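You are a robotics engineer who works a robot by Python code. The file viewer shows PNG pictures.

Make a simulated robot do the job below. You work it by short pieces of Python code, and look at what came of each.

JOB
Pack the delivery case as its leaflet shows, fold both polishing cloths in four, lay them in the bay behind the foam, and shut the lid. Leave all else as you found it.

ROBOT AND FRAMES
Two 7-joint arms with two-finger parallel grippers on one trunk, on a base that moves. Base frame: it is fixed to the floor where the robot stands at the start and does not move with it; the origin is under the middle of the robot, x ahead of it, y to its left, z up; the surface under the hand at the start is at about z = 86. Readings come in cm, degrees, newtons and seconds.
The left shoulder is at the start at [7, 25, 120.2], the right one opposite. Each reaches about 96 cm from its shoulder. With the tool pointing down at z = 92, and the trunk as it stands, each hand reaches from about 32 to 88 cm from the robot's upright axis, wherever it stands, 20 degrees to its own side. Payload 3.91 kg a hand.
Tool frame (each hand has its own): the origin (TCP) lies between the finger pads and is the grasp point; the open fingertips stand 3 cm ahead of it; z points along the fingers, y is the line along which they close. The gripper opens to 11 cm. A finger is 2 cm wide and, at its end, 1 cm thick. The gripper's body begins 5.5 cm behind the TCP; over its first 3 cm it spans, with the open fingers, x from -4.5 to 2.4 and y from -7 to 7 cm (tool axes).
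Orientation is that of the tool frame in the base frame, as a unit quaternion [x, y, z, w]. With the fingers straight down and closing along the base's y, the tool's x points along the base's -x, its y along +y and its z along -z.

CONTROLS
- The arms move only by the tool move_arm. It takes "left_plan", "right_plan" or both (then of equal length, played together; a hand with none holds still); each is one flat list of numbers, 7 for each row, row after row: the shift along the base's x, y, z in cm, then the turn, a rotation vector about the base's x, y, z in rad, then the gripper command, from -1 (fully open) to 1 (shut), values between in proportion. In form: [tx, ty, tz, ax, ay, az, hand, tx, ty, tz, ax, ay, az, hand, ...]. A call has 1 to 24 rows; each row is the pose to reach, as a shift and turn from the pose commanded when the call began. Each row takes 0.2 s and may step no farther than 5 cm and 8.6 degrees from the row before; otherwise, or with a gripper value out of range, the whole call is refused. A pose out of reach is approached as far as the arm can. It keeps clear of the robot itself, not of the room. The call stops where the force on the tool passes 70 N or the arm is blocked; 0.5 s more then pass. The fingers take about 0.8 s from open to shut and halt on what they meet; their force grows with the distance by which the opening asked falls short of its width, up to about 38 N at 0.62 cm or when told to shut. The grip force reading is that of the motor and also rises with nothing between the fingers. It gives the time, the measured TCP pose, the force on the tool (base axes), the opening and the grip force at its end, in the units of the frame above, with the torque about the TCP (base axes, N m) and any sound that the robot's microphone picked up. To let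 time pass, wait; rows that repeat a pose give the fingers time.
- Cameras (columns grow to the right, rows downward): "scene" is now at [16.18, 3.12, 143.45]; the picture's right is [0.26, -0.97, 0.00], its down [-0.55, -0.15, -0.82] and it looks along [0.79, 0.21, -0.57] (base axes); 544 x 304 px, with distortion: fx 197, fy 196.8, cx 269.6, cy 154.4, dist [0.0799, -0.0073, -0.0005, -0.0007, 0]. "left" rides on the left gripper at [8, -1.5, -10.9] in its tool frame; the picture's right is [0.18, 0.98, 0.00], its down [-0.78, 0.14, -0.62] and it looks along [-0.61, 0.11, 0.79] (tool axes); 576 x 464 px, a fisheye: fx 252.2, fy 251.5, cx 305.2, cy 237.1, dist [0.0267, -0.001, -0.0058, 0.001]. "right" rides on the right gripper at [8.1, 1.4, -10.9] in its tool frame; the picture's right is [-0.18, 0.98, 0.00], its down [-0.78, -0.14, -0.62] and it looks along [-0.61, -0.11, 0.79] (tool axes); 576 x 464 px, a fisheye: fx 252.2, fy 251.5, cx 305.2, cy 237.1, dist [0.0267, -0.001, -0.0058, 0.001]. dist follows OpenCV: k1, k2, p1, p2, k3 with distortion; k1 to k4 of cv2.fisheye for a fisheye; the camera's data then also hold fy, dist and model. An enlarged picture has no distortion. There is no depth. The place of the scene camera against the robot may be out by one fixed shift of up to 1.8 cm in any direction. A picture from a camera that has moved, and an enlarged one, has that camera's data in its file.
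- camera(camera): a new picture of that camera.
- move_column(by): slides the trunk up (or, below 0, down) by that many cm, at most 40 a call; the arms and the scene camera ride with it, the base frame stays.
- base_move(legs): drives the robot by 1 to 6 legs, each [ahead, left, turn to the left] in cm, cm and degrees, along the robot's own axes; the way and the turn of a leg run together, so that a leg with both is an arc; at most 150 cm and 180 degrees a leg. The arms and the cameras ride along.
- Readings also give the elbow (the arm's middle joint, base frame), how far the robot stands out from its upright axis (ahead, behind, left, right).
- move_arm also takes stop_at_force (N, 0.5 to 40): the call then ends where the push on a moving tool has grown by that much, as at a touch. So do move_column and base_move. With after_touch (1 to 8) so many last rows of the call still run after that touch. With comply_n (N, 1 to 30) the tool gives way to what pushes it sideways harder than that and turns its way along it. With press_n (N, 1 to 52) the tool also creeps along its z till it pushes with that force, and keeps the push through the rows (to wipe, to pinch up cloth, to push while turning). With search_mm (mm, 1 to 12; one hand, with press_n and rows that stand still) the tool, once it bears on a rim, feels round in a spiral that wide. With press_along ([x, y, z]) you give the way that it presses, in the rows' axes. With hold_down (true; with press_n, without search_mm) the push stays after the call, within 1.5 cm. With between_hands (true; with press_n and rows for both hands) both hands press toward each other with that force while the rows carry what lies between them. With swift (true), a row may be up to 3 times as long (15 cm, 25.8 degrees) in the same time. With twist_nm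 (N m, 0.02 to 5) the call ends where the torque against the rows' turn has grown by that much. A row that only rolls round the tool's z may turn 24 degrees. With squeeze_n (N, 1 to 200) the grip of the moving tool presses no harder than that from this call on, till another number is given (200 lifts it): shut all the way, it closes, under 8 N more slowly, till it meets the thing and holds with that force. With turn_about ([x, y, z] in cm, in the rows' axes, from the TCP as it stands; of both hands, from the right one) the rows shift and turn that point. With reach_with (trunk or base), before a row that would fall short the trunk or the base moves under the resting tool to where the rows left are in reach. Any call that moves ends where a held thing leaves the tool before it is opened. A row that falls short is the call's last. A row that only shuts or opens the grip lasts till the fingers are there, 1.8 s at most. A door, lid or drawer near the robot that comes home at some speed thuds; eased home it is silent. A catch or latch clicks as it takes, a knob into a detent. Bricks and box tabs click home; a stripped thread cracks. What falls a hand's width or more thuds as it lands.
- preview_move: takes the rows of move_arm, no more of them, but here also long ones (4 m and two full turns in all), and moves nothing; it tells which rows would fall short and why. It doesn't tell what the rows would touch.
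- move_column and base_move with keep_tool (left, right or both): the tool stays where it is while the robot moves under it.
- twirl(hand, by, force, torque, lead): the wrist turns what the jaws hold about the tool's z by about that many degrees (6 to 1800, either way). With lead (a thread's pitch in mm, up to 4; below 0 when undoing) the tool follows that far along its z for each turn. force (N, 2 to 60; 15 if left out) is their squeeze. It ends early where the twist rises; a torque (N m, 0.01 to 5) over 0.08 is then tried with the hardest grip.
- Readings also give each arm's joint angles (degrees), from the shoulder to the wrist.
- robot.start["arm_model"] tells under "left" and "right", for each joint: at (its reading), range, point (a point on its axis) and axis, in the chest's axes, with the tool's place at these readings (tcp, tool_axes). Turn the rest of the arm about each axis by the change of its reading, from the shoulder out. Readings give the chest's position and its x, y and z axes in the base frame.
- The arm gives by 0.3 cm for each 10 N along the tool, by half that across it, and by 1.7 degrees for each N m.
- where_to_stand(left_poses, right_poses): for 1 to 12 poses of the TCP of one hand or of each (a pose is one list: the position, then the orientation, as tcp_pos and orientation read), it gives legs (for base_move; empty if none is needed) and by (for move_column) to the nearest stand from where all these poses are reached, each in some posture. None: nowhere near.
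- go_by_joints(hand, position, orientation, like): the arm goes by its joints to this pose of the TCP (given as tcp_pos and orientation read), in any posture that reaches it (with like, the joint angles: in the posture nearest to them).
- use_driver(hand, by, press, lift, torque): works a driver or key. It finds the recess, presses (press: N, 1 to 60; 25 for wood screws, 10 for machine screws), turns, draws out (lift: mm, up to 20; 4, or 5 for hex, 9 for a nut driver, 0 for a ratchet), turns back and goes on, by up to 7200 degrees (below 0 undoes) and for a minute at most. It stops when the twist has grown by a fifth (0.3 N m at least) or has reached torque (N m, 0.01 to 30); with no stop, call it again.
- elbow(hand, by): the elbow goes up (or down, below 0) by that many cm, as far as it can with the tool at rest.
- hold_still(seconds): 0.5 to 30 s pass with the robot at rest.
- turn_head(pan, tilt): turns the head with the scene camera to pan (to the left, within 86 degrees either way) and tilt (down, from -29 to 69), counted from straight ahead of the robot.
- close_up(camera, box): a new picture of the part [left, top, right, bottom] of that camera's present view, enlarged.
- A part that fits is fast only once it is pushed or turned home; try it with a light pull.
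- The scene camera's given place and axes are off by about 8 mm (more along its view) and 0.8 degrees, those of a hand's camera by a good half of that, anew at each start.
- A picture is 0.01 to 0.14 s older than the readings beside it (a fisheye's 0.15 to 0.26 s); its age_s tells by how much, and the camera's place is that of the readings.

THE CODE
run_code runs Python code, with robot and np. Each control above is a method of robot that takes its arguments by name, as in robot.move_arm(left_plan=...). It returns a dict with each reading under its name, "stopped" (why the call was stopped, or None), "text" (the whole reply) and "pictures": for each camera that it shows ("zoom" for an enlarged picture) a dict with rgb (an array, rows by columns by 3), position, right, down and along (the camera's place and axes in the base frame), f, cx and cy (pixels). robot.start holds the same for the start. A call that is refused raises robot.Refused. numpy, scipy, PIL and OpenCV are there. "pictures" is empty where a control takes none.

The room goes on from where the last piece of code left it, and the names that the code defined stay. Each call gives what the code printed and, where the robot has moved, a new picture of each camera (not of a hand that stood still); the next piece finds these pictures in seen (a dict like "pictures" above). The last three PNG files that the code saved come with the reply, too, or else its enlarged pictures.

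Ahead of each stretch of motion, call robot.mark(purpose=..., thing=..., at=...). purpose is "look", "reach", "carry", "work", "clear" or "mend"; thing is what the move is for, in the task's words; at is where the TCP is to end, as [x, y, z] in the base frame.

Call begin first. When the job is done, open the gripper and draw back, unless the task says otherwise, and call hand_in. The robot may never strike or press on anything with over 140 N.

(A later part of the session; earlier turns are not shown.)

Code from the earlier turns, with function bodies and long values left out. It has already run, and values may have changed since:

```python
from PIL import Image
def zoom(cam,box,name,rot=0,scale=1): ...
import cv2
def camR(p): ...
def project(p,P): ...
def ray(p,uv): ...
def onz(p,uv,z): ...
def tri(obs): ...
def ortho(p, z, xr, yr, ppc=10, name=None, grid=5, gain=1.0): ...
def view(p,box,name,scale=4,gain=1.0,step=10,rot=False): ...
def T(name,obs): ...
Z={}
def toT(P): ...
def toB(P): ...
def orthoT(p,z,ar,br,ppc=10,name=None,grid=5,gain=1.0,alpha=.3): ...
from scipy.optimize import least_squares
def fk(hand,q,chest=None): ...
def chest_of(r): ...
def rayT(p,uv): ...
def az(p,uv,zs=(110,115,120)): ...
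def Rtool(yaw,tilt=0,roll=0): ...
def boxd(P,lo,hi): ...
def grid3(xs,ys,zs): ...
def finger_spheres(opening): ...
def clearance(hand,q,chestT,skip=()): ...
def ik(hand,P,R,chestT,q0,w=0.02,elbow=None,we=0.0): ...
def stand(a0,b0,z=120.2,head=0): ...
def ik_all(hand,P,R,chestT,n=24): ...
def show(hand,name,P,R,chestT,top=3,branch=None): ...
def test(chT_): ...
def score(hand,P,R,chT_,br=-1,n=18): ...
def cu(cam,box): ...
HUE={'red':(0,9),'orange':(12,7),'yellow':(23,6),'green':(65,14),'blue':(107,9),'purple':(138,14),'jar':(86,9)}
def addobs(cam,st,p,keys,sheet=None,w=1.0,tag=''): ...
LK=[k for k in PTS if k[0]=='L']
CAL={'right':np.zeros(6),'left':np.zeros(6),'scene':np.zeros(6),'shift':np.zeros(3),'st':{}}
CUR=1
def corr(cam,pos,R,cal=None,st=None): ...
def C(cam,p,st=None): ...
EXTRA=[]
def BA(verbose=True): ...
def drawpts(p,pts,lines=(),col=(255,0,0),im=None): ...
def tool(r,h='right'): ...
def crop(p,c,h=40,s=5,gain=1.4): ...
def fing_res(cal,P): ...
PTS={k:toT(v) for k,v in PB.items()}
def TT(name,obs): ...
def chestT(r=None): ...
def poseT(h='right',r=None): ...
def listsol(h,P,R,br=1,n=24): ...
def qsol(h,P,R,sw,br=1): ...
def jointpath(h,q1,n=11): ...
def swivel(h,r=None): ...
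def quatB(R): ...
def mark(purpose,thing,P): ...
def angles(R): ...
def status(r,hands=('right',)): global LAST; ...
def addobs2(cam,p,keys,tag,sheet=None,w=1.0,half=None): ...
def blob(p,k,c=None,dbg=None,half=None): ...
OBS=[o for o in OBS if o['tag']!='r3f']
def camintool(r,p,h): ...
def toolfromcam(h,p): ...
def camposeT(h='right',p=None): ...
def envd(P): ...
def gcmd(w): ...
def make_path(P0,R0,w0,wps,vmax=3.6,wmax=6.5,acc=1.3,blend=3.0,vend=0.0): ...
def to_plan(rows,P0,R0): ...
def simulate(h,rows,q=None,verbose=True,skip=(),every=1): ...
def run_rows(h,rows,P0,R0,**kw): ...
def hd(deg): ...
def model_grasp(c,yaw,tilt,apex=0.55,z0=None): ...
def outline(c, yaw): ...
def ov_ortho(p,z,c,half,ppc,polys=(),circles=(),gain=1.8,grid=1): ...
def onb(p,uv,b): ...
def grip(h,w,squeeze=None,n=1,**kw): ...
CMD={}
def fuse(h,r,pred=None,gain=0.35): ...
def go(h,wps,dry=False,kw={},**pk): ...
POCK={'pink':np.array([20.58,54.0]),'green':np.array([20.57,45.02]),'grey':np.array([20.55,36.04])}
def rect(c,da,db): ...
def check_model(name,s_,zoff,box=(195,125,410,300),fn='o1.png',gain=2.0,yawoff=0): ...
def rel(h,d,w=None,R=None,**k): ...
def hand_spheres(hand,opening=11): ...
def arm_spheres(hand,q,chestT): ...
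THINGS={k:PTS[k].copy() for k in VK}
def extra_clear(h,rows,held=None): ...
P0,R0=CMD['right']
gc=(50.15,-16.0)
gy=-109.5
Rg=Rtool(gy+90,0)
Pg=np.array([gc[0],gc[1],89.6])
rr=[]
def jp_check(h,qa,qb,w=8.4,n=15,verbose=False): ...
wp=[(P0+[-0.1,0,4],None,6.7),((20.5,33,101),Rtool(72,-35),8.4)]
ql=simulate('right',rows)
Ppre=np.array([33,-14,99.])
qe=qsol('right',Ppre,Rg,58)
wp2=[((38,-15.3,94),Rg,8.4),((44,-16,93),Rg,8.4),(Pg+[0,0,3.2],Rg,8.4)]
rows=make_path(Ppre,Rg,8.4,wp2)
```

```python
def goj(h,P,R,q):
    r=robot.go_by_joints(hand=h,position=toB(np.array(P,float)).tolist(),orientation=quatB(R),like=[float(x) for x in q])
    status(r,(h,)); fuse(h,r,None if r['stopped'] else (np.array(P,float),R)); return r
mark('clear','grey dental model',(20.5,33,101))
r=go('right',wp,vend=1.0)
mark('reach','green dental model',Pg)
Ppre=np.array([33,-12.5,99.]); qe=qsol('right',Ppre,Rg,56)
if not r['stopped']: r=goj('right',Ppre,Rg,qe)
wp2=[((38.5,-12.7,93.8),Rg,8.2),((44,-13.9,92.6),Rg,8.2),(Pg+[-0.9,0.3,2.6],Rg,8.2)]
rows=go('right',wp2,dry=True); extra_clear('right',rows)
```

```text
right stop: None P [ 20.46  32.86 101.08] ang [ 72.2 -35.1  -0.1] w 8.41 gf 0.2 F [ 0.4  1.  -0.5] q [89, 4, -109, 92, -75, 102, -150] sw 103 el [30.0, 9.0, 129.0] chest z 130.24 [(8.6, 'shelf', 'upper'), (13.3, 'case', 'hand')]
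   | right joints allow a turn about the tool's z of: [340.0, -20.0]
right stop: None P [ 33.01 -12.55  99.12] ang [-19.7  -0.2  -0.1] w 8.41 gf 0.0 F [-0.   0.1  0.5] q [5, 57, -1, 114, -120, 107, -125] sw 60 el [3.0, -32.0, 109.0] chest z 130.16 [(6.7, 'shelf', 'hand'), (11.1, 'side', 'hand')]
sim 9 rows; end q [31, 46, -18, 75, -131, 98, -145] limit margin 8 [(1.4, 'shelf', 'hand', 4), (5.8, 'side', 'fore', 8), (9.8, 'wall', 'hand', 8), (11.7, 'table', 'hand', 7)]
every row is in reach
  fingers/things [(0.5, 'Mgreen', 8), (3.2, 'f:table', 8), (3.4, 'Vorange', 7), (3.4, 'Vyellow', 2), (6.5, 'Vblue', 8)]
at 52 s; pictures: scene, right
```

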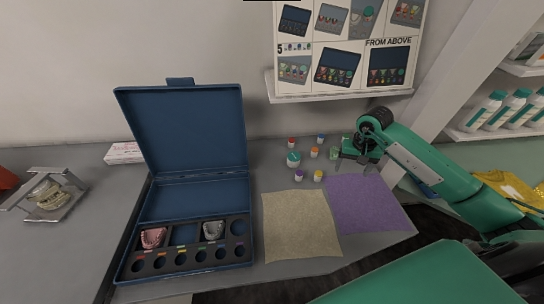

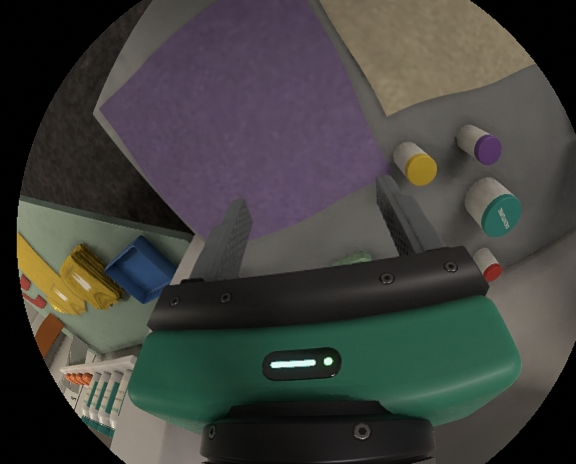

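```python
import inspect
Z['r10_v']=cu('right',[385,115,530,250]); sh=[]
addobs2('right',Z['r10_v'],['Vyellow','Vpurple','Vjar'],'r10t',sh)
mark('reach','green dental model',Pg)
r=go('right',wp2)
Z['r11_green']=cu('right',[250,130,385,270]); gr=C('right',Z['r11_green'])
print(camposeT()[0],CMD['right'][0])
Image.fromarray(np.hstack([ov_ortho(gr,z,gc,5,55,[(outline(gc,gy),(0,255,255))],gain=1.5) for z in (87.45,86)])).save('o1.png')
```

```text
r10t [('Vyellow', 8.29, [0.26, -0.2]), ('Vpurple', 8.37, [0.25, -0.18]), ('Vjar', 28.87, [0.25, -0.2])]
right stop: None P [ 49.34 -15.75  92.02] ang [-19.5   0.2  -0.2] w 8.21 gf 0.0 F [ 0.2 -0.3  0.2] q [32, 49, -21, 76, -128, 96, -143] sw 55 el [13.0, -26.0, 108.0] chest z 130.07 [(1.9, 'shelf', 'hand'), (5.2, 'side', 'fore')]
   | right joints allow a turn about the tool's z of: [330.0, -30.0]
[ 49.28355219 -15.69282027  92.05835806] [ 49.27189702 -15.7072597   92.14371266]
at 54 s; pictures: scene, right, o1.png
```

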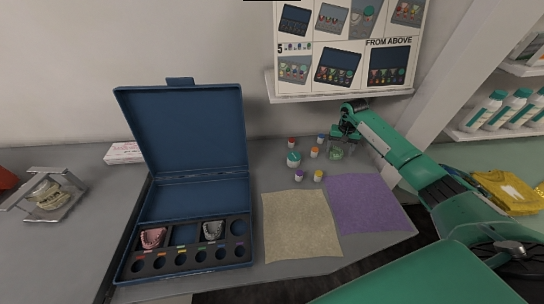

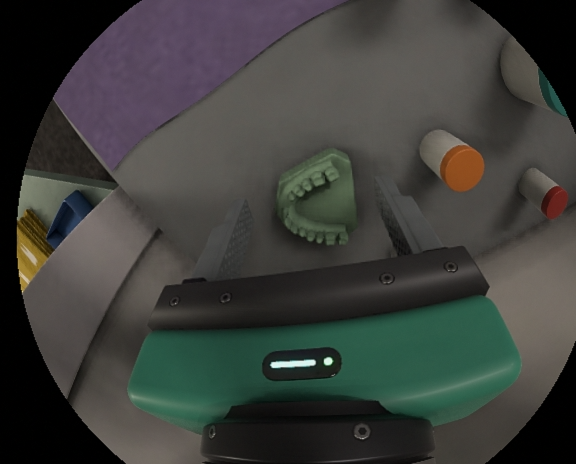

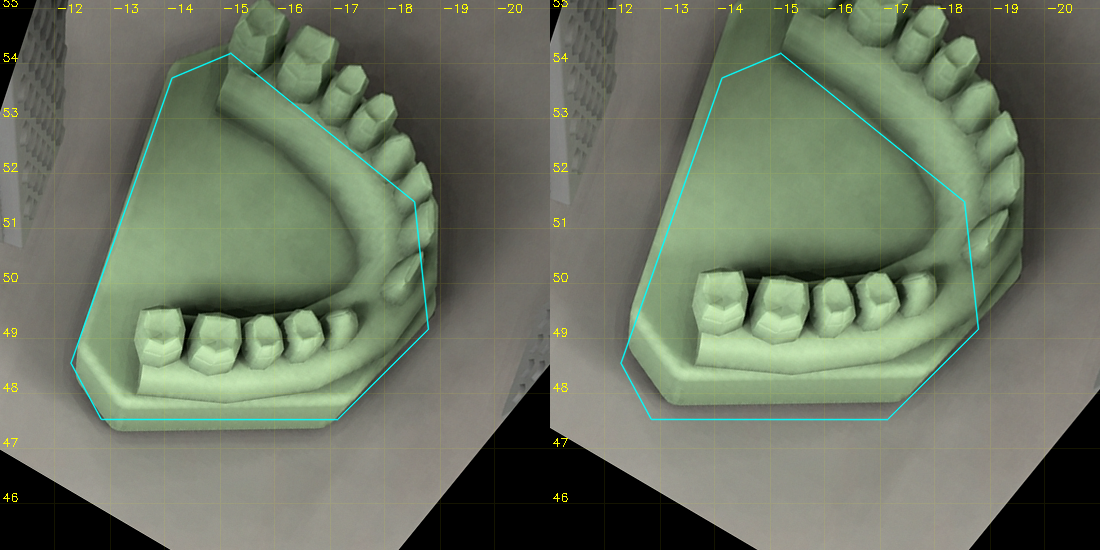

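```python
Z['r11_v']=cu('right',[410,115,576,235]); addobs2('right',Z['r11_v'],['Vorange','Vred'],'r11t',w=0.5)
gc=(50.45,-16.1); gy=-109; Rg=Rtool(gy+90,0); Pg=np.array([gc[0],gc[1],89.7])
mark('reach','green dental model',Pg)
r=go('right',[(Pg,Rg,8.0)],vmax=2)
if not r['stopped']:
    r=grip('right',0,squeeze=20)
    Z['r12']=cu('right',[240,135,400,285]); gr=C('right',Z['r12'])
    P,R=camposeT('right',Z['r12']); print(P,angles(R))
    Image.fromarray(np.hstack([ov_ortho(gr,87.45,gc,5,55,[(outline(P[:2],angles(R)[0]-90),(0,255,255))],gain=1.6),np.clip(cv2.resize(gr['rgb'],(550,550))*1.6,0,255).astype(np.uint8)])).save('o1.png')
```

```text
r11t [('Vorange', 8.7, [0.33, -0.07]), ('Vred', 10.33, [0.33, -0.06])]
right stop: None P [ 50.5  -16.06  89.62] ang [-18.7  -0.    0. ] w 8.05 gf 0.0 F [-0.6  0.  -0.3] q [33, 47, -23, 71, -129, 93, -146] sw 55 el [14.0, -24.0, 108.0] chest z 130.07 [(4.3, 'shelf', 'hand'), (5.1, 'side', 'fore')]
   | right joints allow a turn about the tool's z of: [330.0, -30.0]
right stop: None P [ 50.47 -16.08  89.65] ang [-18.7  -0.1  -0.1] w 6.06 gf 17.4 F [ 0.2  0.3 -0.3] q [33, 47, -23, 71, -129, 93, -146] sw 55 el [14.0, -24.0, 108.0] chest z 130.07 [(4.3, 'shelf', 'hand'), (5.1, 'side', 'fore')]
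   | right joints allow a turn about the tool's z of: [330.0, -30.0]
[ 50.41380279 -16.07484315  89.55289691] [-18.8  -0.1  -0.1]
at 56 s; pictures: scene, right, o1.png
```

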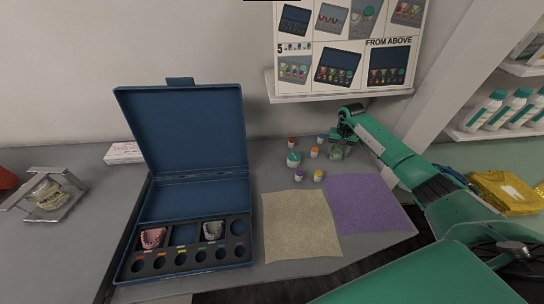

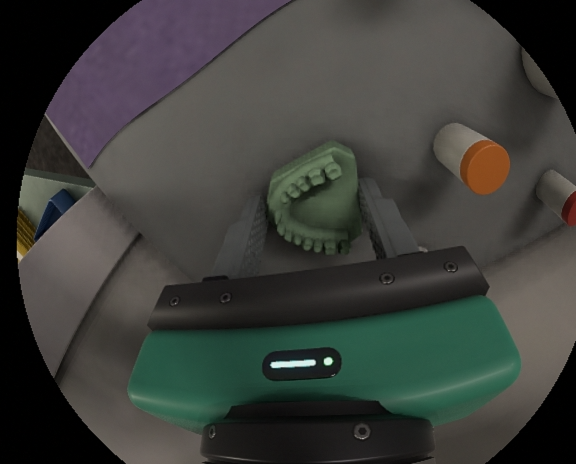

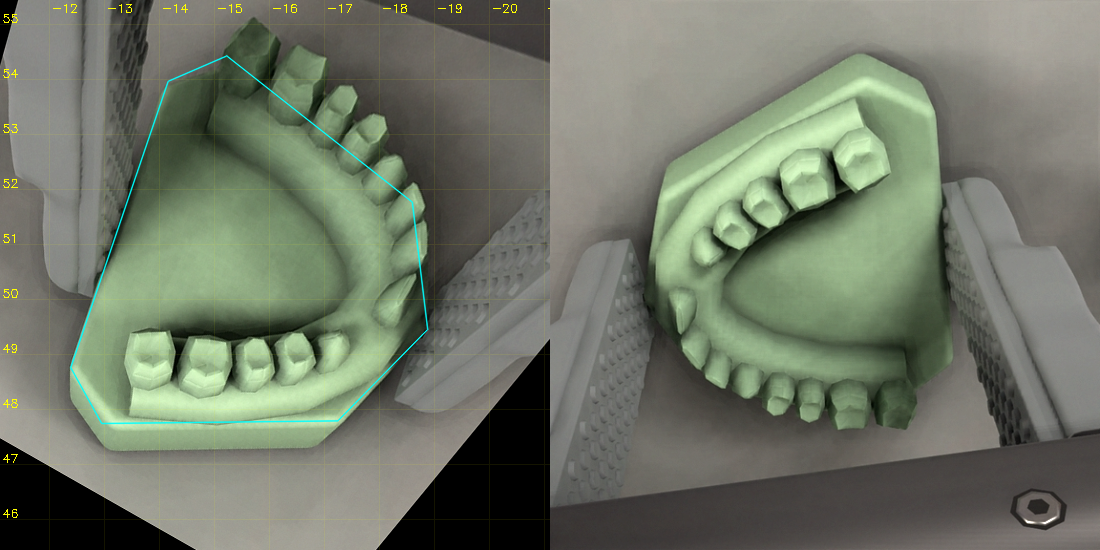

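```python
del THINGS['Mgreen']
P0,R0=CMD['right']; Rq=Rtool(-90,0); Pq=np.array([POCK['green'][0]+0.1,POCK['green'][1],93.3])
wp=[(P0+[-1.5,0.3,2.2],None,0),((40,-15,93.3),None,0),((31,-10,98),Rtool(-35,0),0),((22,25,100),Rq,0),(Pq+[0,-2,3.5],Rq,0),(Pq,Rq,0)]
rows=go('right',wp,dry=True,vmax=4); extra_clear('right',rows,6)
```

```text
sim 24 rows; end q [49, 0, -70, 89, -133, 105, 1] limit margin 1 [(1.5, 'shelf', 'hand', 2), (5.3, 'side', 'fore', 0), (8.6, 'case', 'hand', 23), (9.2, 'wall', 'hand', 0)]
every row is in reach
  fingers/things [(0.1, 'f:case', 23), (1.4, 'f:table', 0), (4.2, 'Vorange', 0), (4.8, 'Vyellow', 5), (6.1, 'Vblue', 0)]
at 56 s; pictures: scene
```

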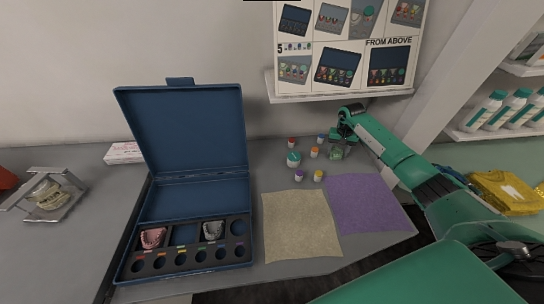

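```python
wp=[(P0+[-1.5,0.3,2.2],None,0),((40,-15,93.3),None,0),((31,-10,97),Rtool(-35,0),0),((22,25,98),Rq,0),(Pq+[0,-1,3.5],Rq,0),(Pq,Rq,0)]
mark('carry','green dental model',Pq+[0,0,-1.8])
r=go('right',wp,vmax=4)
p13,_,_=check_model('green',0.0,3.6,box=(195,110,410,300),gain=1.5)
print(CMD['right'][0],angles(CMD['right'][1]))
```

```text
right stop: None P [20.59 44.92 93.3 ] ang [-90.2   0.2   0. ] w 6.06 gf 17.1 F [ 0.2  0.1 -0.3] q [60, 3, -82, 90, -120, 95, 9] sw 65 el [24.0, 8.0, 110.0] chest z 130.13 [(8.8, 'case', 'hand'), (13.0, 'table', 'hand')]
   | right joints allow a turn about the tool's z of: [180.0, -180.0]
cam TCP [20.54 45.13 93.38] [-90.2   0.2  -0.1] model centre [20.54 45.13] bottom z 89.78 pocket [20.57 45.02]
[20.63357324 45.02142225 93.31439962] [-90.1   0.1  -0. ]
at 62 s; pictures: scene, right, o1.png
```

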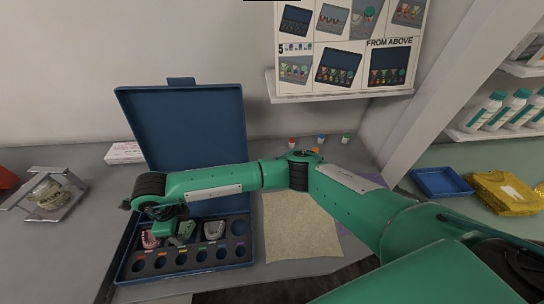

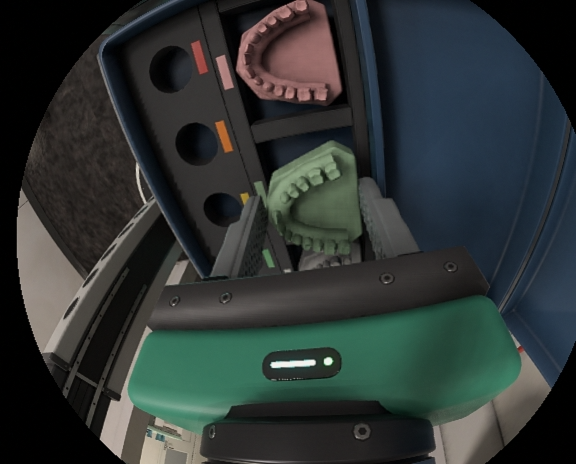

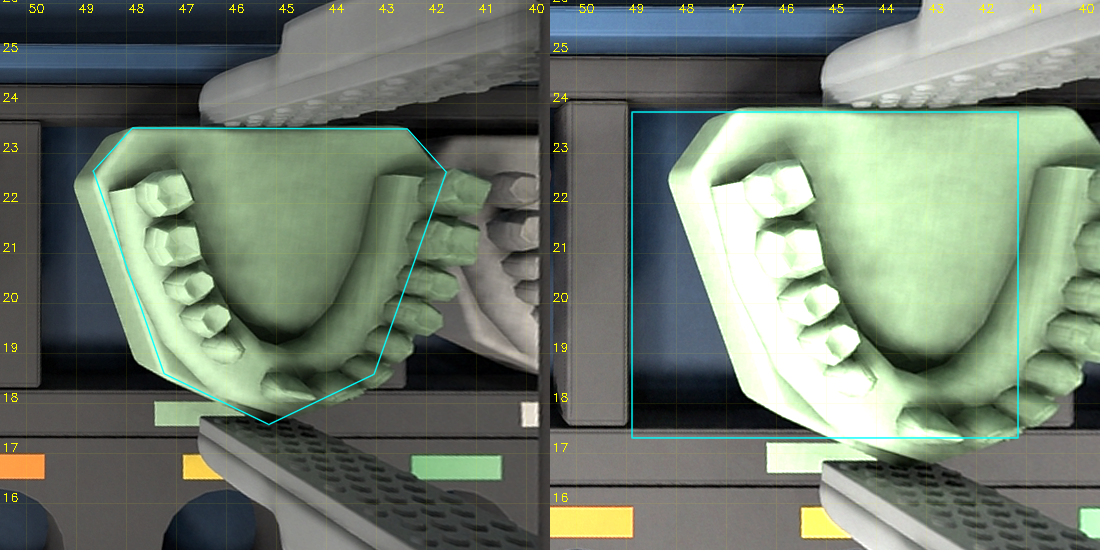

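```python
Z['r13_lab']=cu('right',[170,30,290,170]); addobs2('right',Z['r13_lab'],['Lred','Lorange','Lpink'],'r13f')
mark('carry','green dental model',CMD['right'][0]+[0.15,0,-1.85])
P,R=CMD['right']
r=go('right',[(P+[0.15,-0.02,-0.6],None,0),(P+[0.15,-0.02,-1.85],None,0)],vmax=0.7,kw=dict(stop_at_force=4))
if not r['stopped']:
    mark('clear','green dental model',CMD['right'][0])
    r=grip('right',6.65,n=3)
    p=cu('right',[225,110,410,300]); pc=C('right',p)
    Image.fromarray(np.hstack([ov_ortho(pc,88.35,POCK['green'],5.5,50,[(outline(POCK['green'],180),(0,255,255))],gain=1.5),np.clip(cv2.resize(p['rgb'],(550,550))*1.5,0,255).astype(np.uint8)])).save('o1.png')
```

```text
r13f [('Lred', 1.26, [0.14, 0.03]), ('Lorange', 1.3, [0.15, 0.03]), ('Lpink', 1.32, [0.14, 0.02])]
right stop: None P [20.77 44.98 91.51] ang [-90.2   0.2   0. ] w 6.06 gf 17.1 F [ 0.2  0.5 -1.5] q [59, 3, -84, 89, -121, 93, 8] sw 65 el [24.0, 8.0, 110.0] chest z 130.13 [(6.9, 'case', 'hand'), (11.1, 'table', 'hand')]
   | right joints allow a turn about the tool's z of: [190.0, -180.0]
right stop: None P [20.7  44.95 91.53] ang [-90.2  -0.1  -0.1] w 6.6 gf 0.1 F [-0.3 -0.4  0.6] q [59, 3, -84, 89, -122, 93, 8] sw 65 el [24.0, 8.0, 110.0] chest z 130.13 [(6.9, 'case', 'hand'), (11.1, 'table', 'hand')]
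   | right joints allow a turn about the tool's z of: [190.0, -180.0]
at 64 s; pictures: scene, right, o1.png
```

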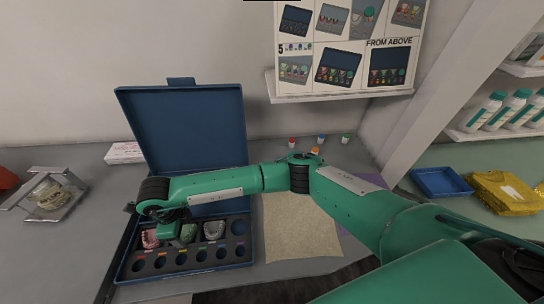

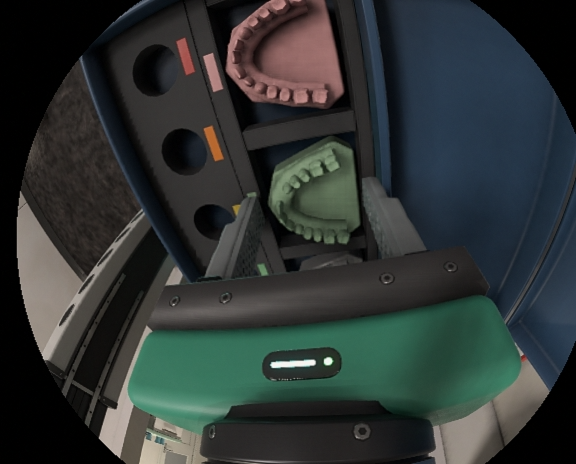

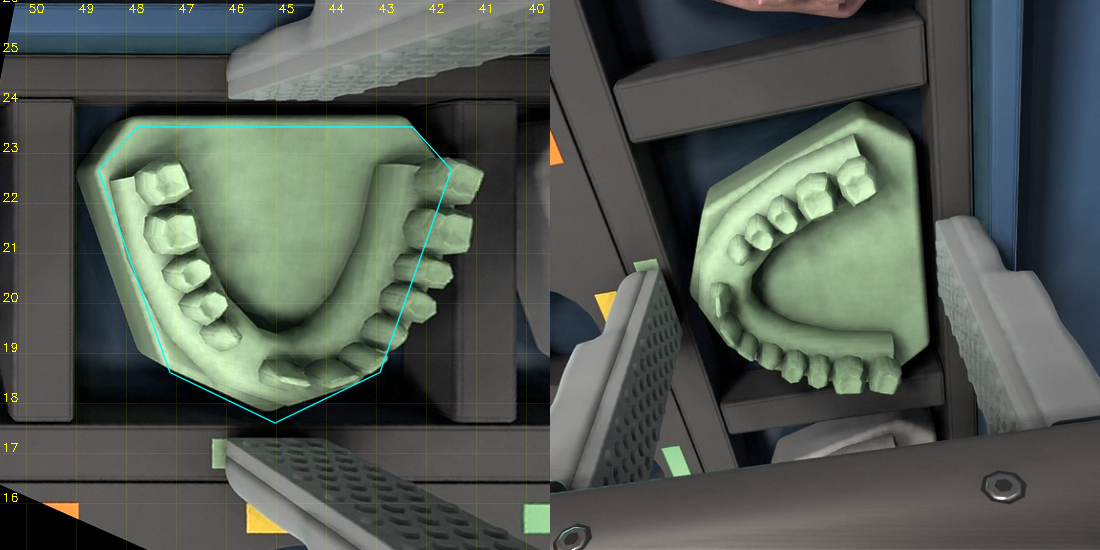

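```python
src=None
def BA(verbose=True):
    keys=sorted({o['k'] for o in OBS}); sts=sorted({o['st'] for o in OBS}-{CUR})
    def unpack(x):
        cal={'right':x[0:6],'left':x[6:12],'scene':x[12:18],'shift':x[18:21],'st':{s_:x[21+3*i:24+3*i] for i,s_ in enumerate(sts)}}
        n=21+3*len(sts); return cal,{k:x[n+3*i:n+3*i+3] for i,k in enumerate(keys)}
    groups={}
    for o in OBS: groups.setdefault(o['tag'][:-1],[]).append(o)
    def f(x,detail=False):
        cal,P=unpack(x); res=[]; det={}
        for tag,g in groups.items():
            o=g[0]; pos,R=corr(o['cam'],o['pos'],o['R'],cal,o['st'])
            V=(toB(np.array([P[o['k']] for o in g]))-pos)@R.T; dist=np.linalg.norm(V,axis=1)[:,None]
            D=np.array([o['d'] for o in g]); e=(V/dist-D)*dist; w=np.array([o['w'] for o in g])[:,None]
            # per-view nuisance: a shift (0.11 cm) and a turn (0.1 deg), solved linearly
            J=np.vstack([np.hstack([(np.eye(3)-np.outer(d,d))*0.11,np.array([[0,-v[2],v[1]],[v[2],0,-v[0]],[-v[1],v[0],0]])*np.radians(0.1)])*ww/0.04 for d,v,ww in zip(D,V,w[:,0])])
            y=(e*w/0.04).ravel(); n_=np.linalg.solve(J.T@J+np.eye(6),J.T@y)
            res+=[y-J@n_,n_]; det[tag]=(np.round(np.linalg.norm(n_[:3])*.11,2),np.round(np.abs(y-J@n_).max()*.04,2))
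        for h in('right','left'): res+=[cal[h][:3]/0.35,cal[h][3:]/0.3]
        res+=[cal['scene'][:3]/0.55,cal['scene'][3:]/0.6,cal['shift']/0.9]
        for s_ in sts: res.append(cal['st'][s_]/np.array([0.7,0.7,0.5]))
        zs=np.array([P[k][2] for k in keys if k[0]=='V' and k!='Vjar']); res.append((zs-zs.mean())/0.02)
        zs=np.array([P[k][2] for k in keys if k[0]=='L']); res.append((zs-zs.mean())/0.02)
        res.append(np.concatenate([(P[k]-PTS[k])/5 for k in keys]))
        for fn in EXTRA: res.append(np.atleast_1d(fn(cal,P)))
        return det if detail else np.concatenate(res)
    x0=np.concatenate([CAL['right'],CAL['left'],CAL['scene'],CAL['shift']]+[CAL['st'].get(s_,np.zeros(3)) for s_ in sts]+[PTS[k] for k in keys])
    o=least_squares(f,x0,loss='soft_l1',f_scale=2.0)
    cal,P=unpack(o.x); CAL.update(cal); PTS.update(P)
    sd=np.sqrt(np.diag(np.linalg.inv(o.jac.T@o.jac))); cs,Ps=unpack(sd)
    if verbose:
        print('cost',round(o.cost,1),{k:(float(a),float(b)) for k,(a,b) in f(o.x,True).items()})
        for k in('right','left','scene','shift'): print(k,np.round(cal[k],2),'+-',np.round(cs[k],2))
        for k in keys: print(k,np.round(P[k],2),np.round(Ps[k],2))
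BA()
for k in THINGS: THINGS[k]=PTS[k].copy()
def cyl_grasp(c,yaw,tilt,zapex):
    t=np.radians(-tilt); s_=3*np.sin(t)-np.cos(t)+0.15; dz=3*np.cos(t)+np.sin(t)
    return np.array([c[0],c[1],zapex+dz])+hd(yaw)*s_,Rtool(yaw,tilt)
P0,R0=CMD['right']; Pg,Rg=cyl_grasp(PTS['Vjar'],-145,-30,89.0); print(Pg)
wp=[(P0+[0,-0.5,4],None,6.65),((25,28,98),Rtool(-110,-18),7.5),((38,7,97),Rg,7.6),(Pg+[-1,0,2.8],Rg,7.6)]
rows=go('right',wp,dry=True,vmax=4); extra_clear('right',rows)
```

```text
cost 11.4 {'r0': (0.08, 0.01), 'l0': (0.02, 0.02), 's2': (0.02, 0.01), 'r2': (0.08, 0.01), 'l2': (0.06, 0.02), 's1': (0.03, 0.01), 'r3': (0.14, 0.01), 's3': (0.01, 0.0), 'r9': (0.07, 0.01), 'r10': (0.08, 0.01), 'r11': (0.03, 0.01), 'r13': (0.03, 0.01)}
right [-0.11 -0.47  0.35 -0.26  0.2  -0.11] +- [0.1  0.1  0.1  0.05 0.05 0.1 ]
left [ 0.67 -0.21  0.18 -0.12  0.08 -0.01] +- [0.14 0.11 0.11 0.06 0.06 0.11]
scene [-0.19 -0.51 -0.77 -0.05  0.21 -0.29] +- [0.16 0.14 0.12 0.34 0.46 0.44]
shift [-0.32 -0.45  0.2 ] +- [0.36 0.37 0.52]
Lblue [15.61 33.15 88.27] [0.06 0.06 0.11]
Lgreen [15.61 38.75 88.27] [0.06 0.06 0.11]
Lgrey [16.91 36.05 88.27] [0.06 0.06 0.11]
Llgreen [16.91 45.04 88.27] [0.07 0.06 0.11]
Lorange [15.62 49.93 88.27] [0.07 0.06 0.11]
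Lpink [16.92 54.03 88.27] [0.07 0.06 0.11]
Lpurple [15.6  27.57 88.27] [0.06 0.06 0.11]
Lred [15.62 55.52 88.27] [0.07 0.06 0.11]
Lyellow [15.62 44.34 88.27] [0.06 0.06 0.11]
Vblue [ 60.01 -11.31  89.84] [0.12 0.1  0.13]
Vgreen [ 58.88 -23.05  89.85] [0.13 0.11 0.13]
Vjar [47.87  4.3  90.48] [0.09 0.08 0.12]
Vorange [51.43 -5.91 89.85] [0.1  0.08 0.13]
Vpurple [39.25  3.74 89.85] [0.08 0.07 0.12]
Vred [58.69  3.16 89.85] [0.1  0.09 0.13]
Vyellow [38.18 -3.74 89.84] [0.09 0.07 0.13]
[47.23012442  3.84996939 92.09807621]
sim 18 rows; end q [44, 60, -59, 102, -123, 56, 20] limit margin 19 [(4.1, 'shelf', 'hand', 17), (7.6, 'case', 'hand', 0), (11.4, 'lid', 'hand', 9), (11.8, 'table', 'hand', 0)]
every row is in reach
  fingers/things [(-0.9, 'f:case', 0), (1.4, 'Vjar', 16), (3.3, 'f:table', 0), (4.0, 'Vpurple', 13), (5.5, 'Vorange', 17)]
at 64 s; pictures: scene
```

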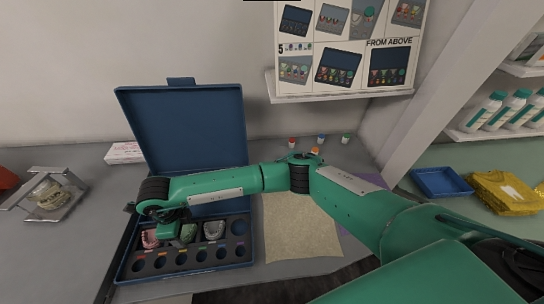

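```python
wp=[(P0+[0,-0.5,4],None,6.65),((25,28,98),Rtool(-110,-18),7.5),((39,6,97),Rg,7.6),(Pg+[-0.7,-0.3,3.0],Rg,7.6),(Pg,Rg,7.6)]
rows=make_path(P0,R0,6.65,wp,vmax=4); extra_clear('right',rows)
mark('reach','denture jar',Pg)
r=go('right',wp,vmax=4)
def circ_view(p,z,c,rads,half=4,ppc=60,gain=1.4): return ov_ortho(C('right',p),z,c,half,ppc,circles=[(c,r_,(255,0,255)) for r_ in rads],gain=gain)
if not r['stopped']:
    r=grip('right',0,squeeze=15)
    p=cu('right',[230,110,400,280]); P,R=camposeT('right',p); print(P,angles(R))
    c=P[:2]-hd(angles(R)[0])[:2]*0.78
    Image.fromarray(np.hstack([circ_view(p,90.75,c,[2.7]),cv2.resize(p['rgb'],(480,480))])).save('o1.png')
```

```text
fingers/things [(-0.9, 'f:case', 0), (1.0, 'Vjar', 17), (3.2, 'f:table', 18), (4.2, 'Vorange', 18), (4.2, 'Vpurple', 13)]
right stop: None P [47.29  3.87 92.23] ang [-1.445e+02 -2.990e+01  1.000e-01] w 7.49 gf 0.1 F [ 0.5  0.1 -1.7] q [42, 58, -59, 99, -124, 54, 18] sw 80 el [15.0, -29.0, 114.0] chest z 130.04 [(5.7, 'shelf', 'hand'), (9.1, 'table', 'hand')]
   | right joints allow a turn about the tool's z of: [200.0, -200.0]
right stop: None P [47.29  3.86 92.26] ang [-1.45e+02 -3.02e+01 -1.00e-01] w 5.54 gf 13.9 F [-0.1  1.3  2. ] q [42, 58, -59, 99, -124, 54, 19] sw 80 el [15.0, -29.0, 114.0] chest z 130.04 [(5.8, 'shelf', 'hand'), (9.1, 'table', 'hand')]
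   | right joints allow a turn about the tool's z of: [200.0, -200.0]
[47.2730442   3.94020571 92.17662265] [-144.9  -30.    -0.2]
at 70 s; pictures: scene, right, o1.png
```

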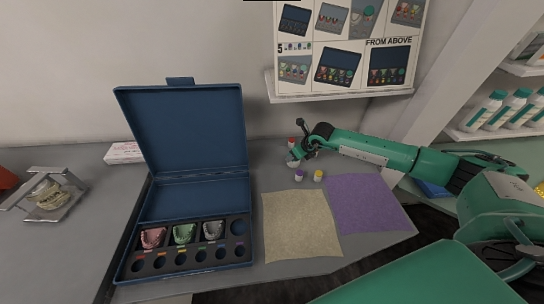

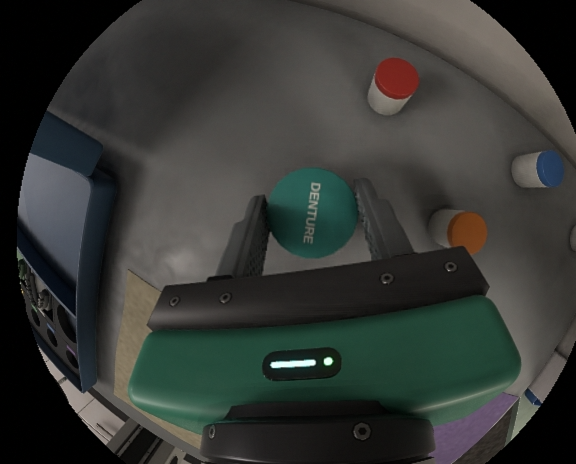

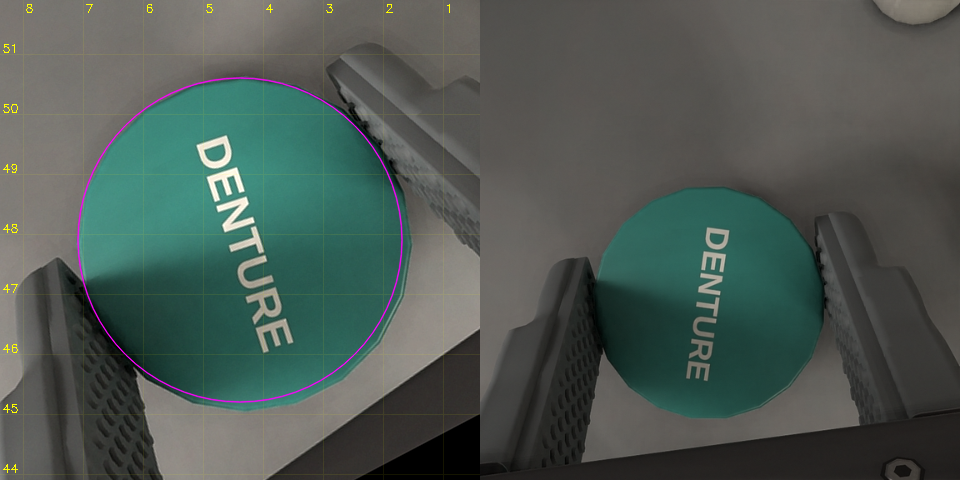

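```python
def holes():
    H={k[1:]:PTS[k][:2]+[-2.205,0.0] for k in LK if k[1:] in HUE}
    H['jar']=PTS['Lpurple'][:2]+[5.09,0.29]; return H
def fit_circle(pc,z,c,r0,dr=0.35,sel=None,ppc=60):
    half=r0+1.2; im=orthoT(pc,z,(c[0]-half,c[0]+half),(c[1]-half,c[1]+half),ppc,None,grid=0)
    f=cv2.GaussianBlur(im,(0,0),1.5).astype(np.float32); c=np.array(c[:2],float); c0=c.copy(); r_=r0
    for it in range(3):
        pts=[]
        for th in np.radians(np.arange(0,360,4)):
            rr=np.arange(r_-dr,r_+dr,1/ppc/2); A=c[0]+rr*np.cos(th); B=c[1]+rr*np.sin(th)
            v=cv2.remap(f,((c0[1]+half-B)*ppc-.5).astype(np.float32)[None],((c0[0]+half-A)*ppc-.5).astype(np.float32)[None],cv2.INTER_LINEAR)[0]
            g=np.linalg.norm(v[4:]-v[:-4],axis=1); i=np.argmax(g)
            if g[i]>3: pts.append((A[i+2],B[i+2]))
        pts=np.array(pts)
        o=least_squares(lambda x:np.hypot(pts[:,0]-x[0],pts[:,1]-x[1])-x[2],[c[0],c[1],r_],loss='cauchy',f_scale=0.02)
        c=o.x[:2]; r_=o.x[2]; dr*=0.6
    return c,r_,int((np.abs(o.fun)<0.04).sum())
def label_shift(p,keys):
    pc=C('right',p); out={}
    for k in keys:
        o=blob(pc,k)
        if o is not None and 1.15<o[1]<1.5: out[k]=(o[0]-PTS[k])[:2]
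    return out
def check_cyl(name,s_,ztop_off,r0,rh,box=(150,30,420,290)):
    p=cu('right',box); pc=C('right',p); P,R=camposeT('right',p)
    c0=P[:2]-hd(angles(R)[0])[:2]*s_; zt=P[2]+ztop_off
    c,r_,n=fit_circle(pc,zt,c0,r0)
    ls=label_shift(p,LK); d=np.mean(list(ls.values()),0) if ls else np.zeros(2)
    hole=holes()[name]+d
    print('cam TCP',np.round(P,2),angles(R),'cap',np.round(c,2),'r',round(r_,2),'n',n,'vs grip',np.round(c-c0,2),'| labels',{k:np.round(v,2).tolist() for k,v in ls.items()},'| hole',np.round(hole,2),'SHIFT',np.round(hole-c,2))
    zf=PTS['Lred'][2]
    a=ov_ortho(pc,zt,c,r0+1.5,int(260/(r0+1.5)),circles=[(c,r_,(255,0,255))],gain=1.3)
    b=ov_ortho(pc,zf,hole+[0,3],8,32,circles=[(h_+d,2.89 if k=='jar' else 1.61,(0,255,255)) for k,h_ in holes().items()],gain=1.8)
    Image.fromarray(np.hstack([cv2.resize(a,(512,512)),b])).save('o1.png')
    return hole-c
del THINGS['Vjar']
P0,R0=CMD['right']; Rq=Rtool(-112,-30); H=holes()
Pq=np.array([*H['jar'],95.4])+hd(-112)*0.70
wp=[(P0+[-0.5,2.5,2.6],None,0),((41,11.5,96.5),None,0),((29,19,99.5),Rtool(-120,-30),0),(Pq+[0,0,3.6],Rq,0),(Pq,Rq,0)]
rows=go('right',wp,dry=True,vmax=4); extra_clear('right',rows,5.5)
mark('carry','denture jar',Pq+[0,0,-2.3])
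r=go('right',wp,vmax=4)
d=check_cyl('jar',0.70,-1.42,2.72,2.89)
zoom('scene',[205,195,275,260],'z1.png',0,2)
```

```text
sim 15 rows; end q [42, 39, -72, 128, -141, 73, 27] limit margin 13 [(4.3, 'shelf', 'hand', 1), (8.1, 'case', 'hand', 14), (9.6, 'table', 'hand', 0), (10.5, 'lid', 'hand', 4)]
every row is in reach
  fingers/things [(2.3, 'f:case', 14), (3.8, 'f:table', 0), (4.8, 'Vpurple', 0), (6.0, 'Vorange', 0), (6.4, 'Vred', 0)]
right stop: None P [20.45 27.11 95.52] ang [-1.119e+02 -3.020e+01  1.000e-01] w 5.54 gf 13.7 F [ 0.2 -0.9 -1.3] q [41, 40, -71, 129, -141, 73, 27] sw 64 el [17.0, -18.0, 106.0] chest z 130.05 [(8.1, 'case', 'hand'), (12.3, 'table', 'hand')]
   | right joints allow a turn about the tool's z of: [190.0, -270.0]
cam TCP [20.4  27.23 95.48] [-111.8  -30.2    0. ] cap [20.69 27.86] r 2.76 n 84 vs grip [ 0.03 -0.02] | labels {'Lorange': [0.2, -0.26], 'Lyellow': [0.19, -0.18], 'Lgreen': [0.18, -0.1], 'Lblue': [0.17, -0.03], 'Lpink': [0.19, -0.33], 'Llgreen': [0.18, -0.19], 'Lgrey': [0.16, -0.07]} | hole [20.87 27.69] SHIFT [ 0.18 -0.17]
at 74 s; pictures: scene, right, o1.png, z1.png
```

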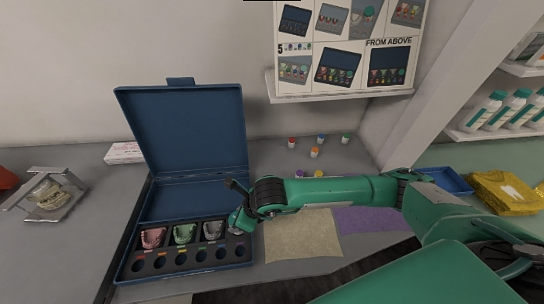

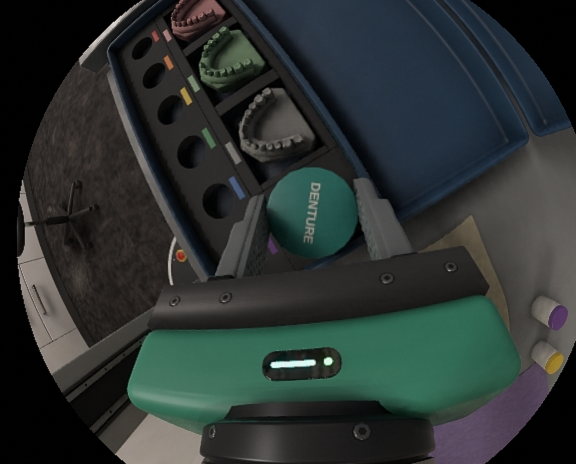

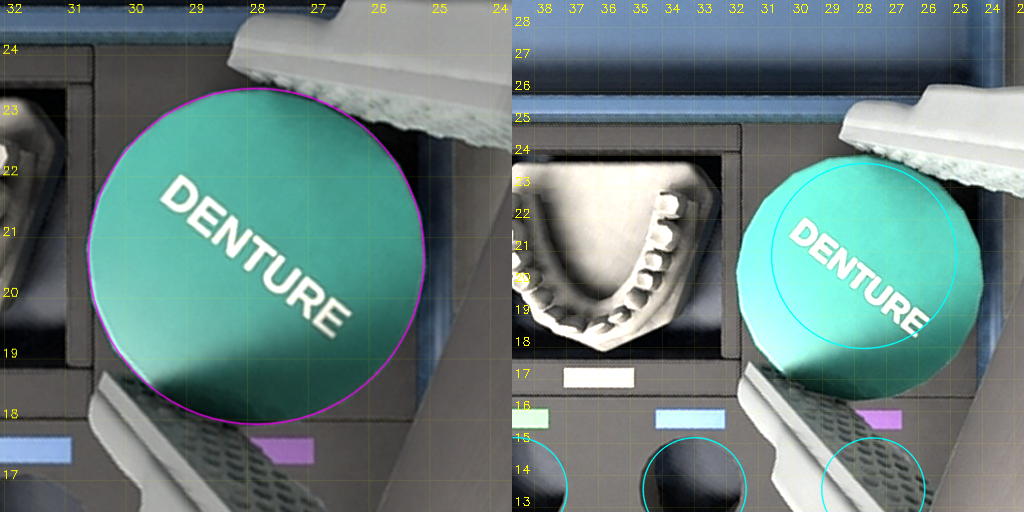

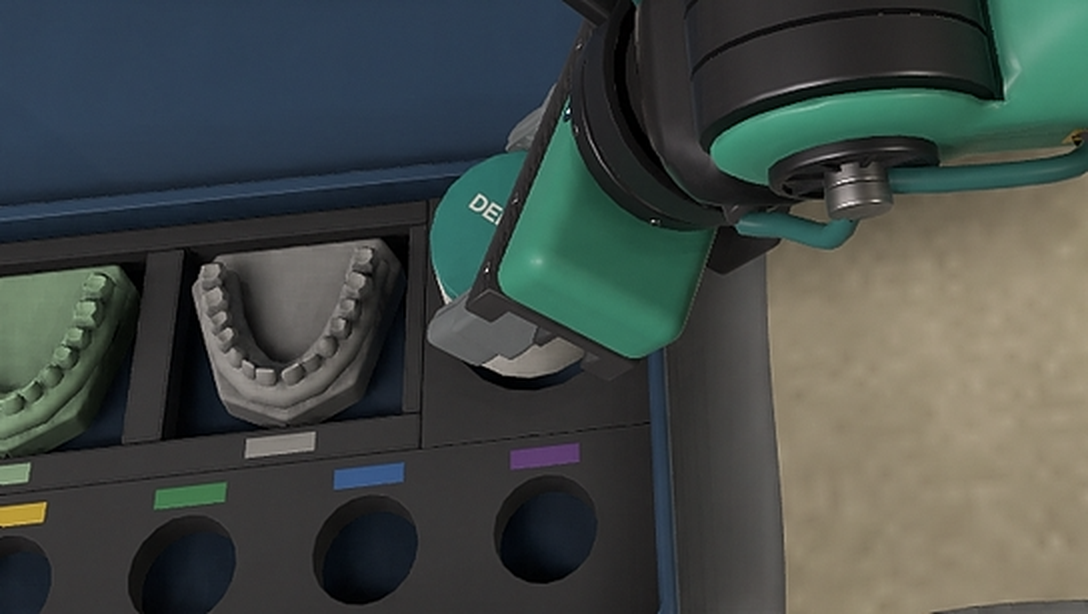

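```python
def cam_offset(p,keys=None):
    """shift (table axes) of the case as seen in this picture, from the labels"""
    pc=C('right',p); o=toT(pc['position']); rows=[]; rhs=[]; used=[]
    for k in keys or LK:
        b=blob(pc,k)
        if b is None or not 1.1<b[1]<1.55: continue
        X=b[0]; t=(X[:2]-o[:2])/(X[2]-o[2]); w=1/(1+np.linalg.norm(t))**2; used.append(k)
        for j in (0,1):
            row=np.zeros(3); row[j]=1; row[2]=-t[j]; rows.append(row*w/0.02); rhs.append((X[j]-PTS[k][j])*w/0.02)
    rows+=list(np.eye(3)/0.25); rhs+=[0,0,0]
    x=np.linalg.lstsq(np.array(rows),np.array(rhs),rcond=None)[0]
    return x,used
def check_cyl(name,s_,ztop_off,r0,box=(150,30,420,290)):
    p=cu('right',box); pc=C('right',p); P,R=camposeT('right',p)
    c0=P[:2]-hd(angles(R)[0])[:2]*s_; zt=P[2]+ztop_off
    c,r_,n=fit_circle(pc,zt,c0,r0)
    d,used=cam_offset(p); hole=holes()[name]+d[:2]; zf=PTS['Lred'][2]+d[2]
    print('cam TCP',np.round(P,2),angles(R),'cap',np.round(c,2),'r',round(r_,2),'n',n,'vs grip',np.round(c-c0,2),'| case',np.round(d,2),len(used),'| hole',np.round(hole,2),'SHIFT',np.round(hole-c,2),'TCP over foam',round(P[2]-zf,2))
    a=ov_ortho(pc,zt,c,r0+1.5,int(260/(r0+1.5)),circles=[(c,r_,(255,0,255))],gain=1.3)
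    b=ov_ortho(pc,zf,hole+[0,2],8,32,circles=[(h_+d[:2],2.89 if k=='jar' else 1.61,(0,255,255)) for k,h_ in holes().items()],gain=1.8)
    Image.fromarray(np.hstack([cv2.resize(a,(512,512)),b])).save('o1.png')
    return hole-c,P[2]-zf
d,hf=check_cyl('jar',0.70,-1.42,2.75)
P,R=CMD['right']; dz=-(hf-6.2+1.35-0.15); print(dz)
mark('carry','denture jar',P+[*d,dz])
r=go('right',[(P+[*d,-0.6],None,0),(P+[*d,dz],None,0)],vmax=0.5,kw=dict(stop_at_force=4))
```

```text
cam TCP [20.4  27.23 95.48] [-111.8  -30.2    0. ] cap [20.69 27.86] r 2.76 n 83 vs grip [ 0.03 -0.02] | case [ 0.1   0.04 -0.28] 8 | hole [20.79 27.9 ] SHIFT [0.1  0.04] TCP over foam 7.49
-2.4862124216173953
right stop: None P [20.6  27.2  93.12] ang [-1.119e+02 -3.030e+01  1.000e-01] w 5.54 gf 13.1 F [0.8 0.7 1.6] q [40, 40, -73, 126, -143, 70, 26] sw 64 el [17.0, -19.0, 106.0] chest z 130.04 [(5.7, 'case', 'hand'), (9.9, 'table', 'hand')]
   | right joints allow a turn about the tool's z of: [190.0, -270.0]
at 75 s; pictures: scene, right, o1.png
```

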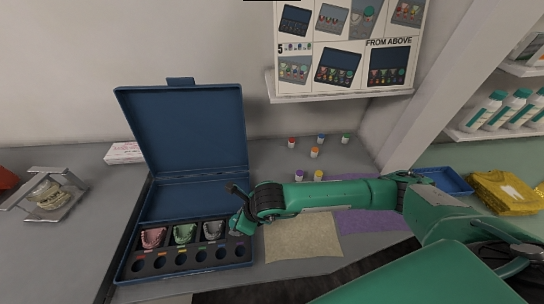

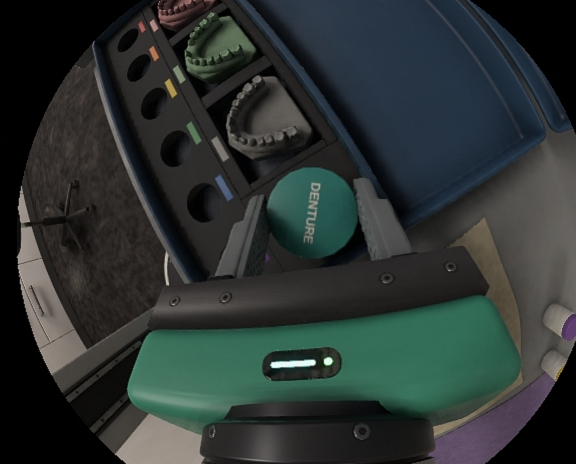

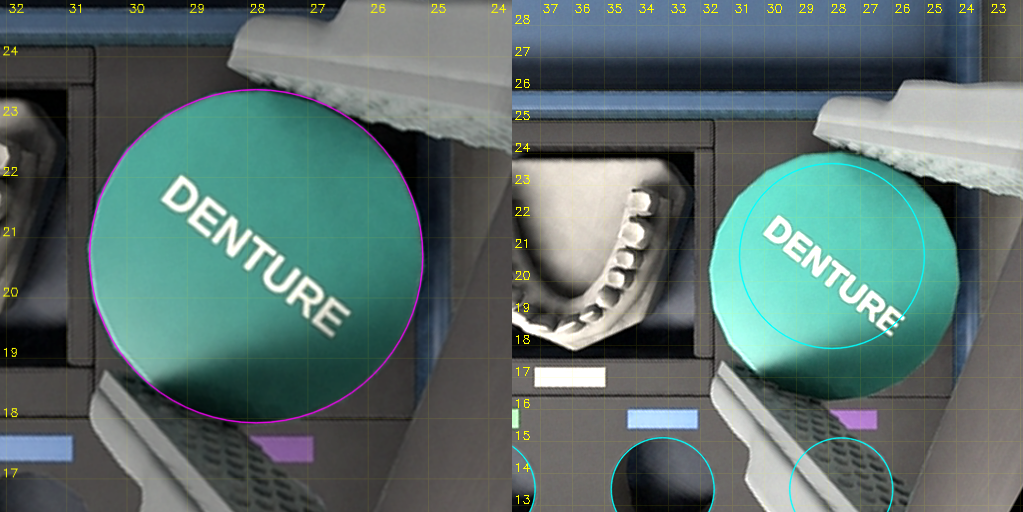

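```python
mark('clear','denture jar',CMD['right'][0])
r=grip('right',6.3,n=2)
p=cu('right',(150,30,420,290)); pc=C('right',p); d,used=cam_offset(p); zf=PTS['Lred'][2]+d[2]; hole=holes()['jar']+d[:2]
for zt in (zf+3.3,zf+3.5,zf+3.7):
    c,r_,n=fit_circle(pc,zt,hole,2.75); print(round(zt-zf,2),np.round(c-hole,2),round(r_,3),n)
P0,R0=CMD['right']; Pg,Rg=cyl_grasp(PTS['Vred'],-155,-35,88.4); print(Pg)
wp=[(P0+[0,-0.3,3.5],None,6.3),((30,17,97.5),Rtool(-130,-33),5),((48,4,95),Rg,4.8),(Pg+[-1.5,-0.6,2.8],Rg,4.8),(Pg,Rg,4.8)]
rows=go('right',wp,dry=True,vmax=4); extra_clear('right',rows)
```

```text
right stop: None P [20.59 27.22 93.07] ang [-1.124e+02 -3.000e+01 -1.000e-01] w 6.35 gf 0.0 F [0.3 0.6 0.5] q [40, 39, -73, 126, -143, 70, 27] sw 64 el [17.0, -18.0, 106.0] chest z 130.03 [(5.7, 'case', 'hand'), (9.9, 'table', 'hand')]
   | right joints allow a turn about the tool's z of: [190.0, -270.0]
3.3 [0.08 0.04] 2.762 88
3.5 [0.1  0.04] 2.726 86
3.7 [0.12 0.04] 2.688 88
[57.74034154  2.71658005 91.43103257]
sim 17 rows; end q [47, 49, -57, 80, -126, 50, 18] limit margin 15 [(3.1, 'shelf', 'hand', 12), (3.9, 'wall', 'hand', 16), (6.6, 'case', 'hand', 0), (7.7, 'table', 'hand', 16)]
every row is in reach
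  fingers/things [(0.7, 'f:case', 0), (0.9, 'Vred', 15), (2.6, 'f:table', 16), (3.8, 'Vorange', 16), (3.9, 'f:wall', 16)]
at 76 s; pictures: scene, right, 172_zoom.png
```

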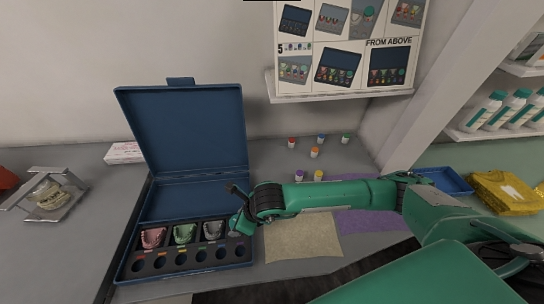

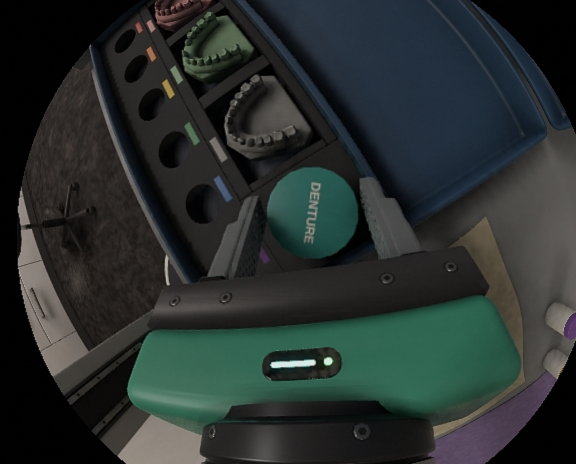

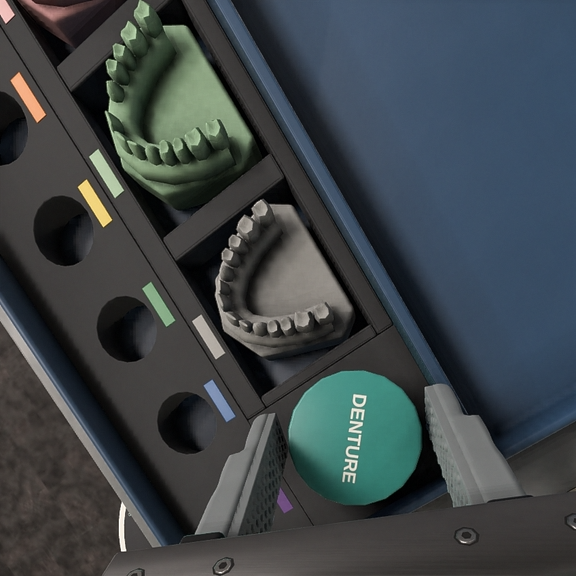

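```python
def pick_vial(name,wp,sq=12):
    mark('reach',name+' vial',wp[-1][0])
    r=go('right',wp,vmax=4)
    if r['stopped']: return None
    r=grip('right',0,squeeze=sq)
    p=cu('right',[250,130,380,260]); pc=C('right',p); P,R=camposeT('right',p); y=angles(R)[0]
    c0=PTS['V'+name][:2]; c,r_,n=fit_circle(pc,90.1,c0,1.42)
    s_=float((P[:2]-c)@hd(y)[:2]); lat=float((c-P[:2])@hd(y+90)[:2])
    print('cap',np.round(c,2),'vs map',np.round(c-c0,2),'r',round(r_,3),n,'s',round(s_,2),'lat',round(lat,2),'top-TCP',round(90.1-P[2],2))
    Image.fromarray(np.hstack([ov_ortho(pc,90.1,c,3,80,circles=[(c,r_,(255,0,255))],gain=1.3),cv2.resize(p['rgb'],(480,480))])).save('o1.png')
    THINGS.pop('V'+name,None)
    return dict(s=s_,top=90.1-CMD['right'][0][2],r=r_,w=r['right_grip_width'])
held=pick_vial('red',wp)
```

```text
right stop: None P [57.7   2.8  91.28] ang [-155.   -34.9   -0. ] w 4.88 gf 0.0 F [-0.3  0.2  0.8] q [46, 49, -56, 80, -127, 50, 18] sw 74 el [18.0, -24.0, 112.0] chest z 130.15 [(4.0, 'wall', 'hand'), (5.5, 'shelf', 'fore')]
   | right joints allow a turn about the tool's z of: [190.0, -210.0]
right stop: None P [57.74  2.91 91.36] ang [-155.   -34.8    0.2] w 2.92 gf 9.9 F [0.3 0.5 0.3] q [46, 49, -56, 80, -127, 50, 18] sw 74 el [18.0, -24.0, 112.0] chest z 130.15 [(4.1, 'wall', 'hand'), (5.6, 'shelf', 'fore')]
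   | right joints allow a turn about the tool's z of: [190.0, -210.0]
cap [58.6   3.21] vs map [-0.09  0.05] r 1.488 76 s 1.02 lat 0.03 top-TCP -1.24
at 82 s; pictures: scene, right, o1.png
```

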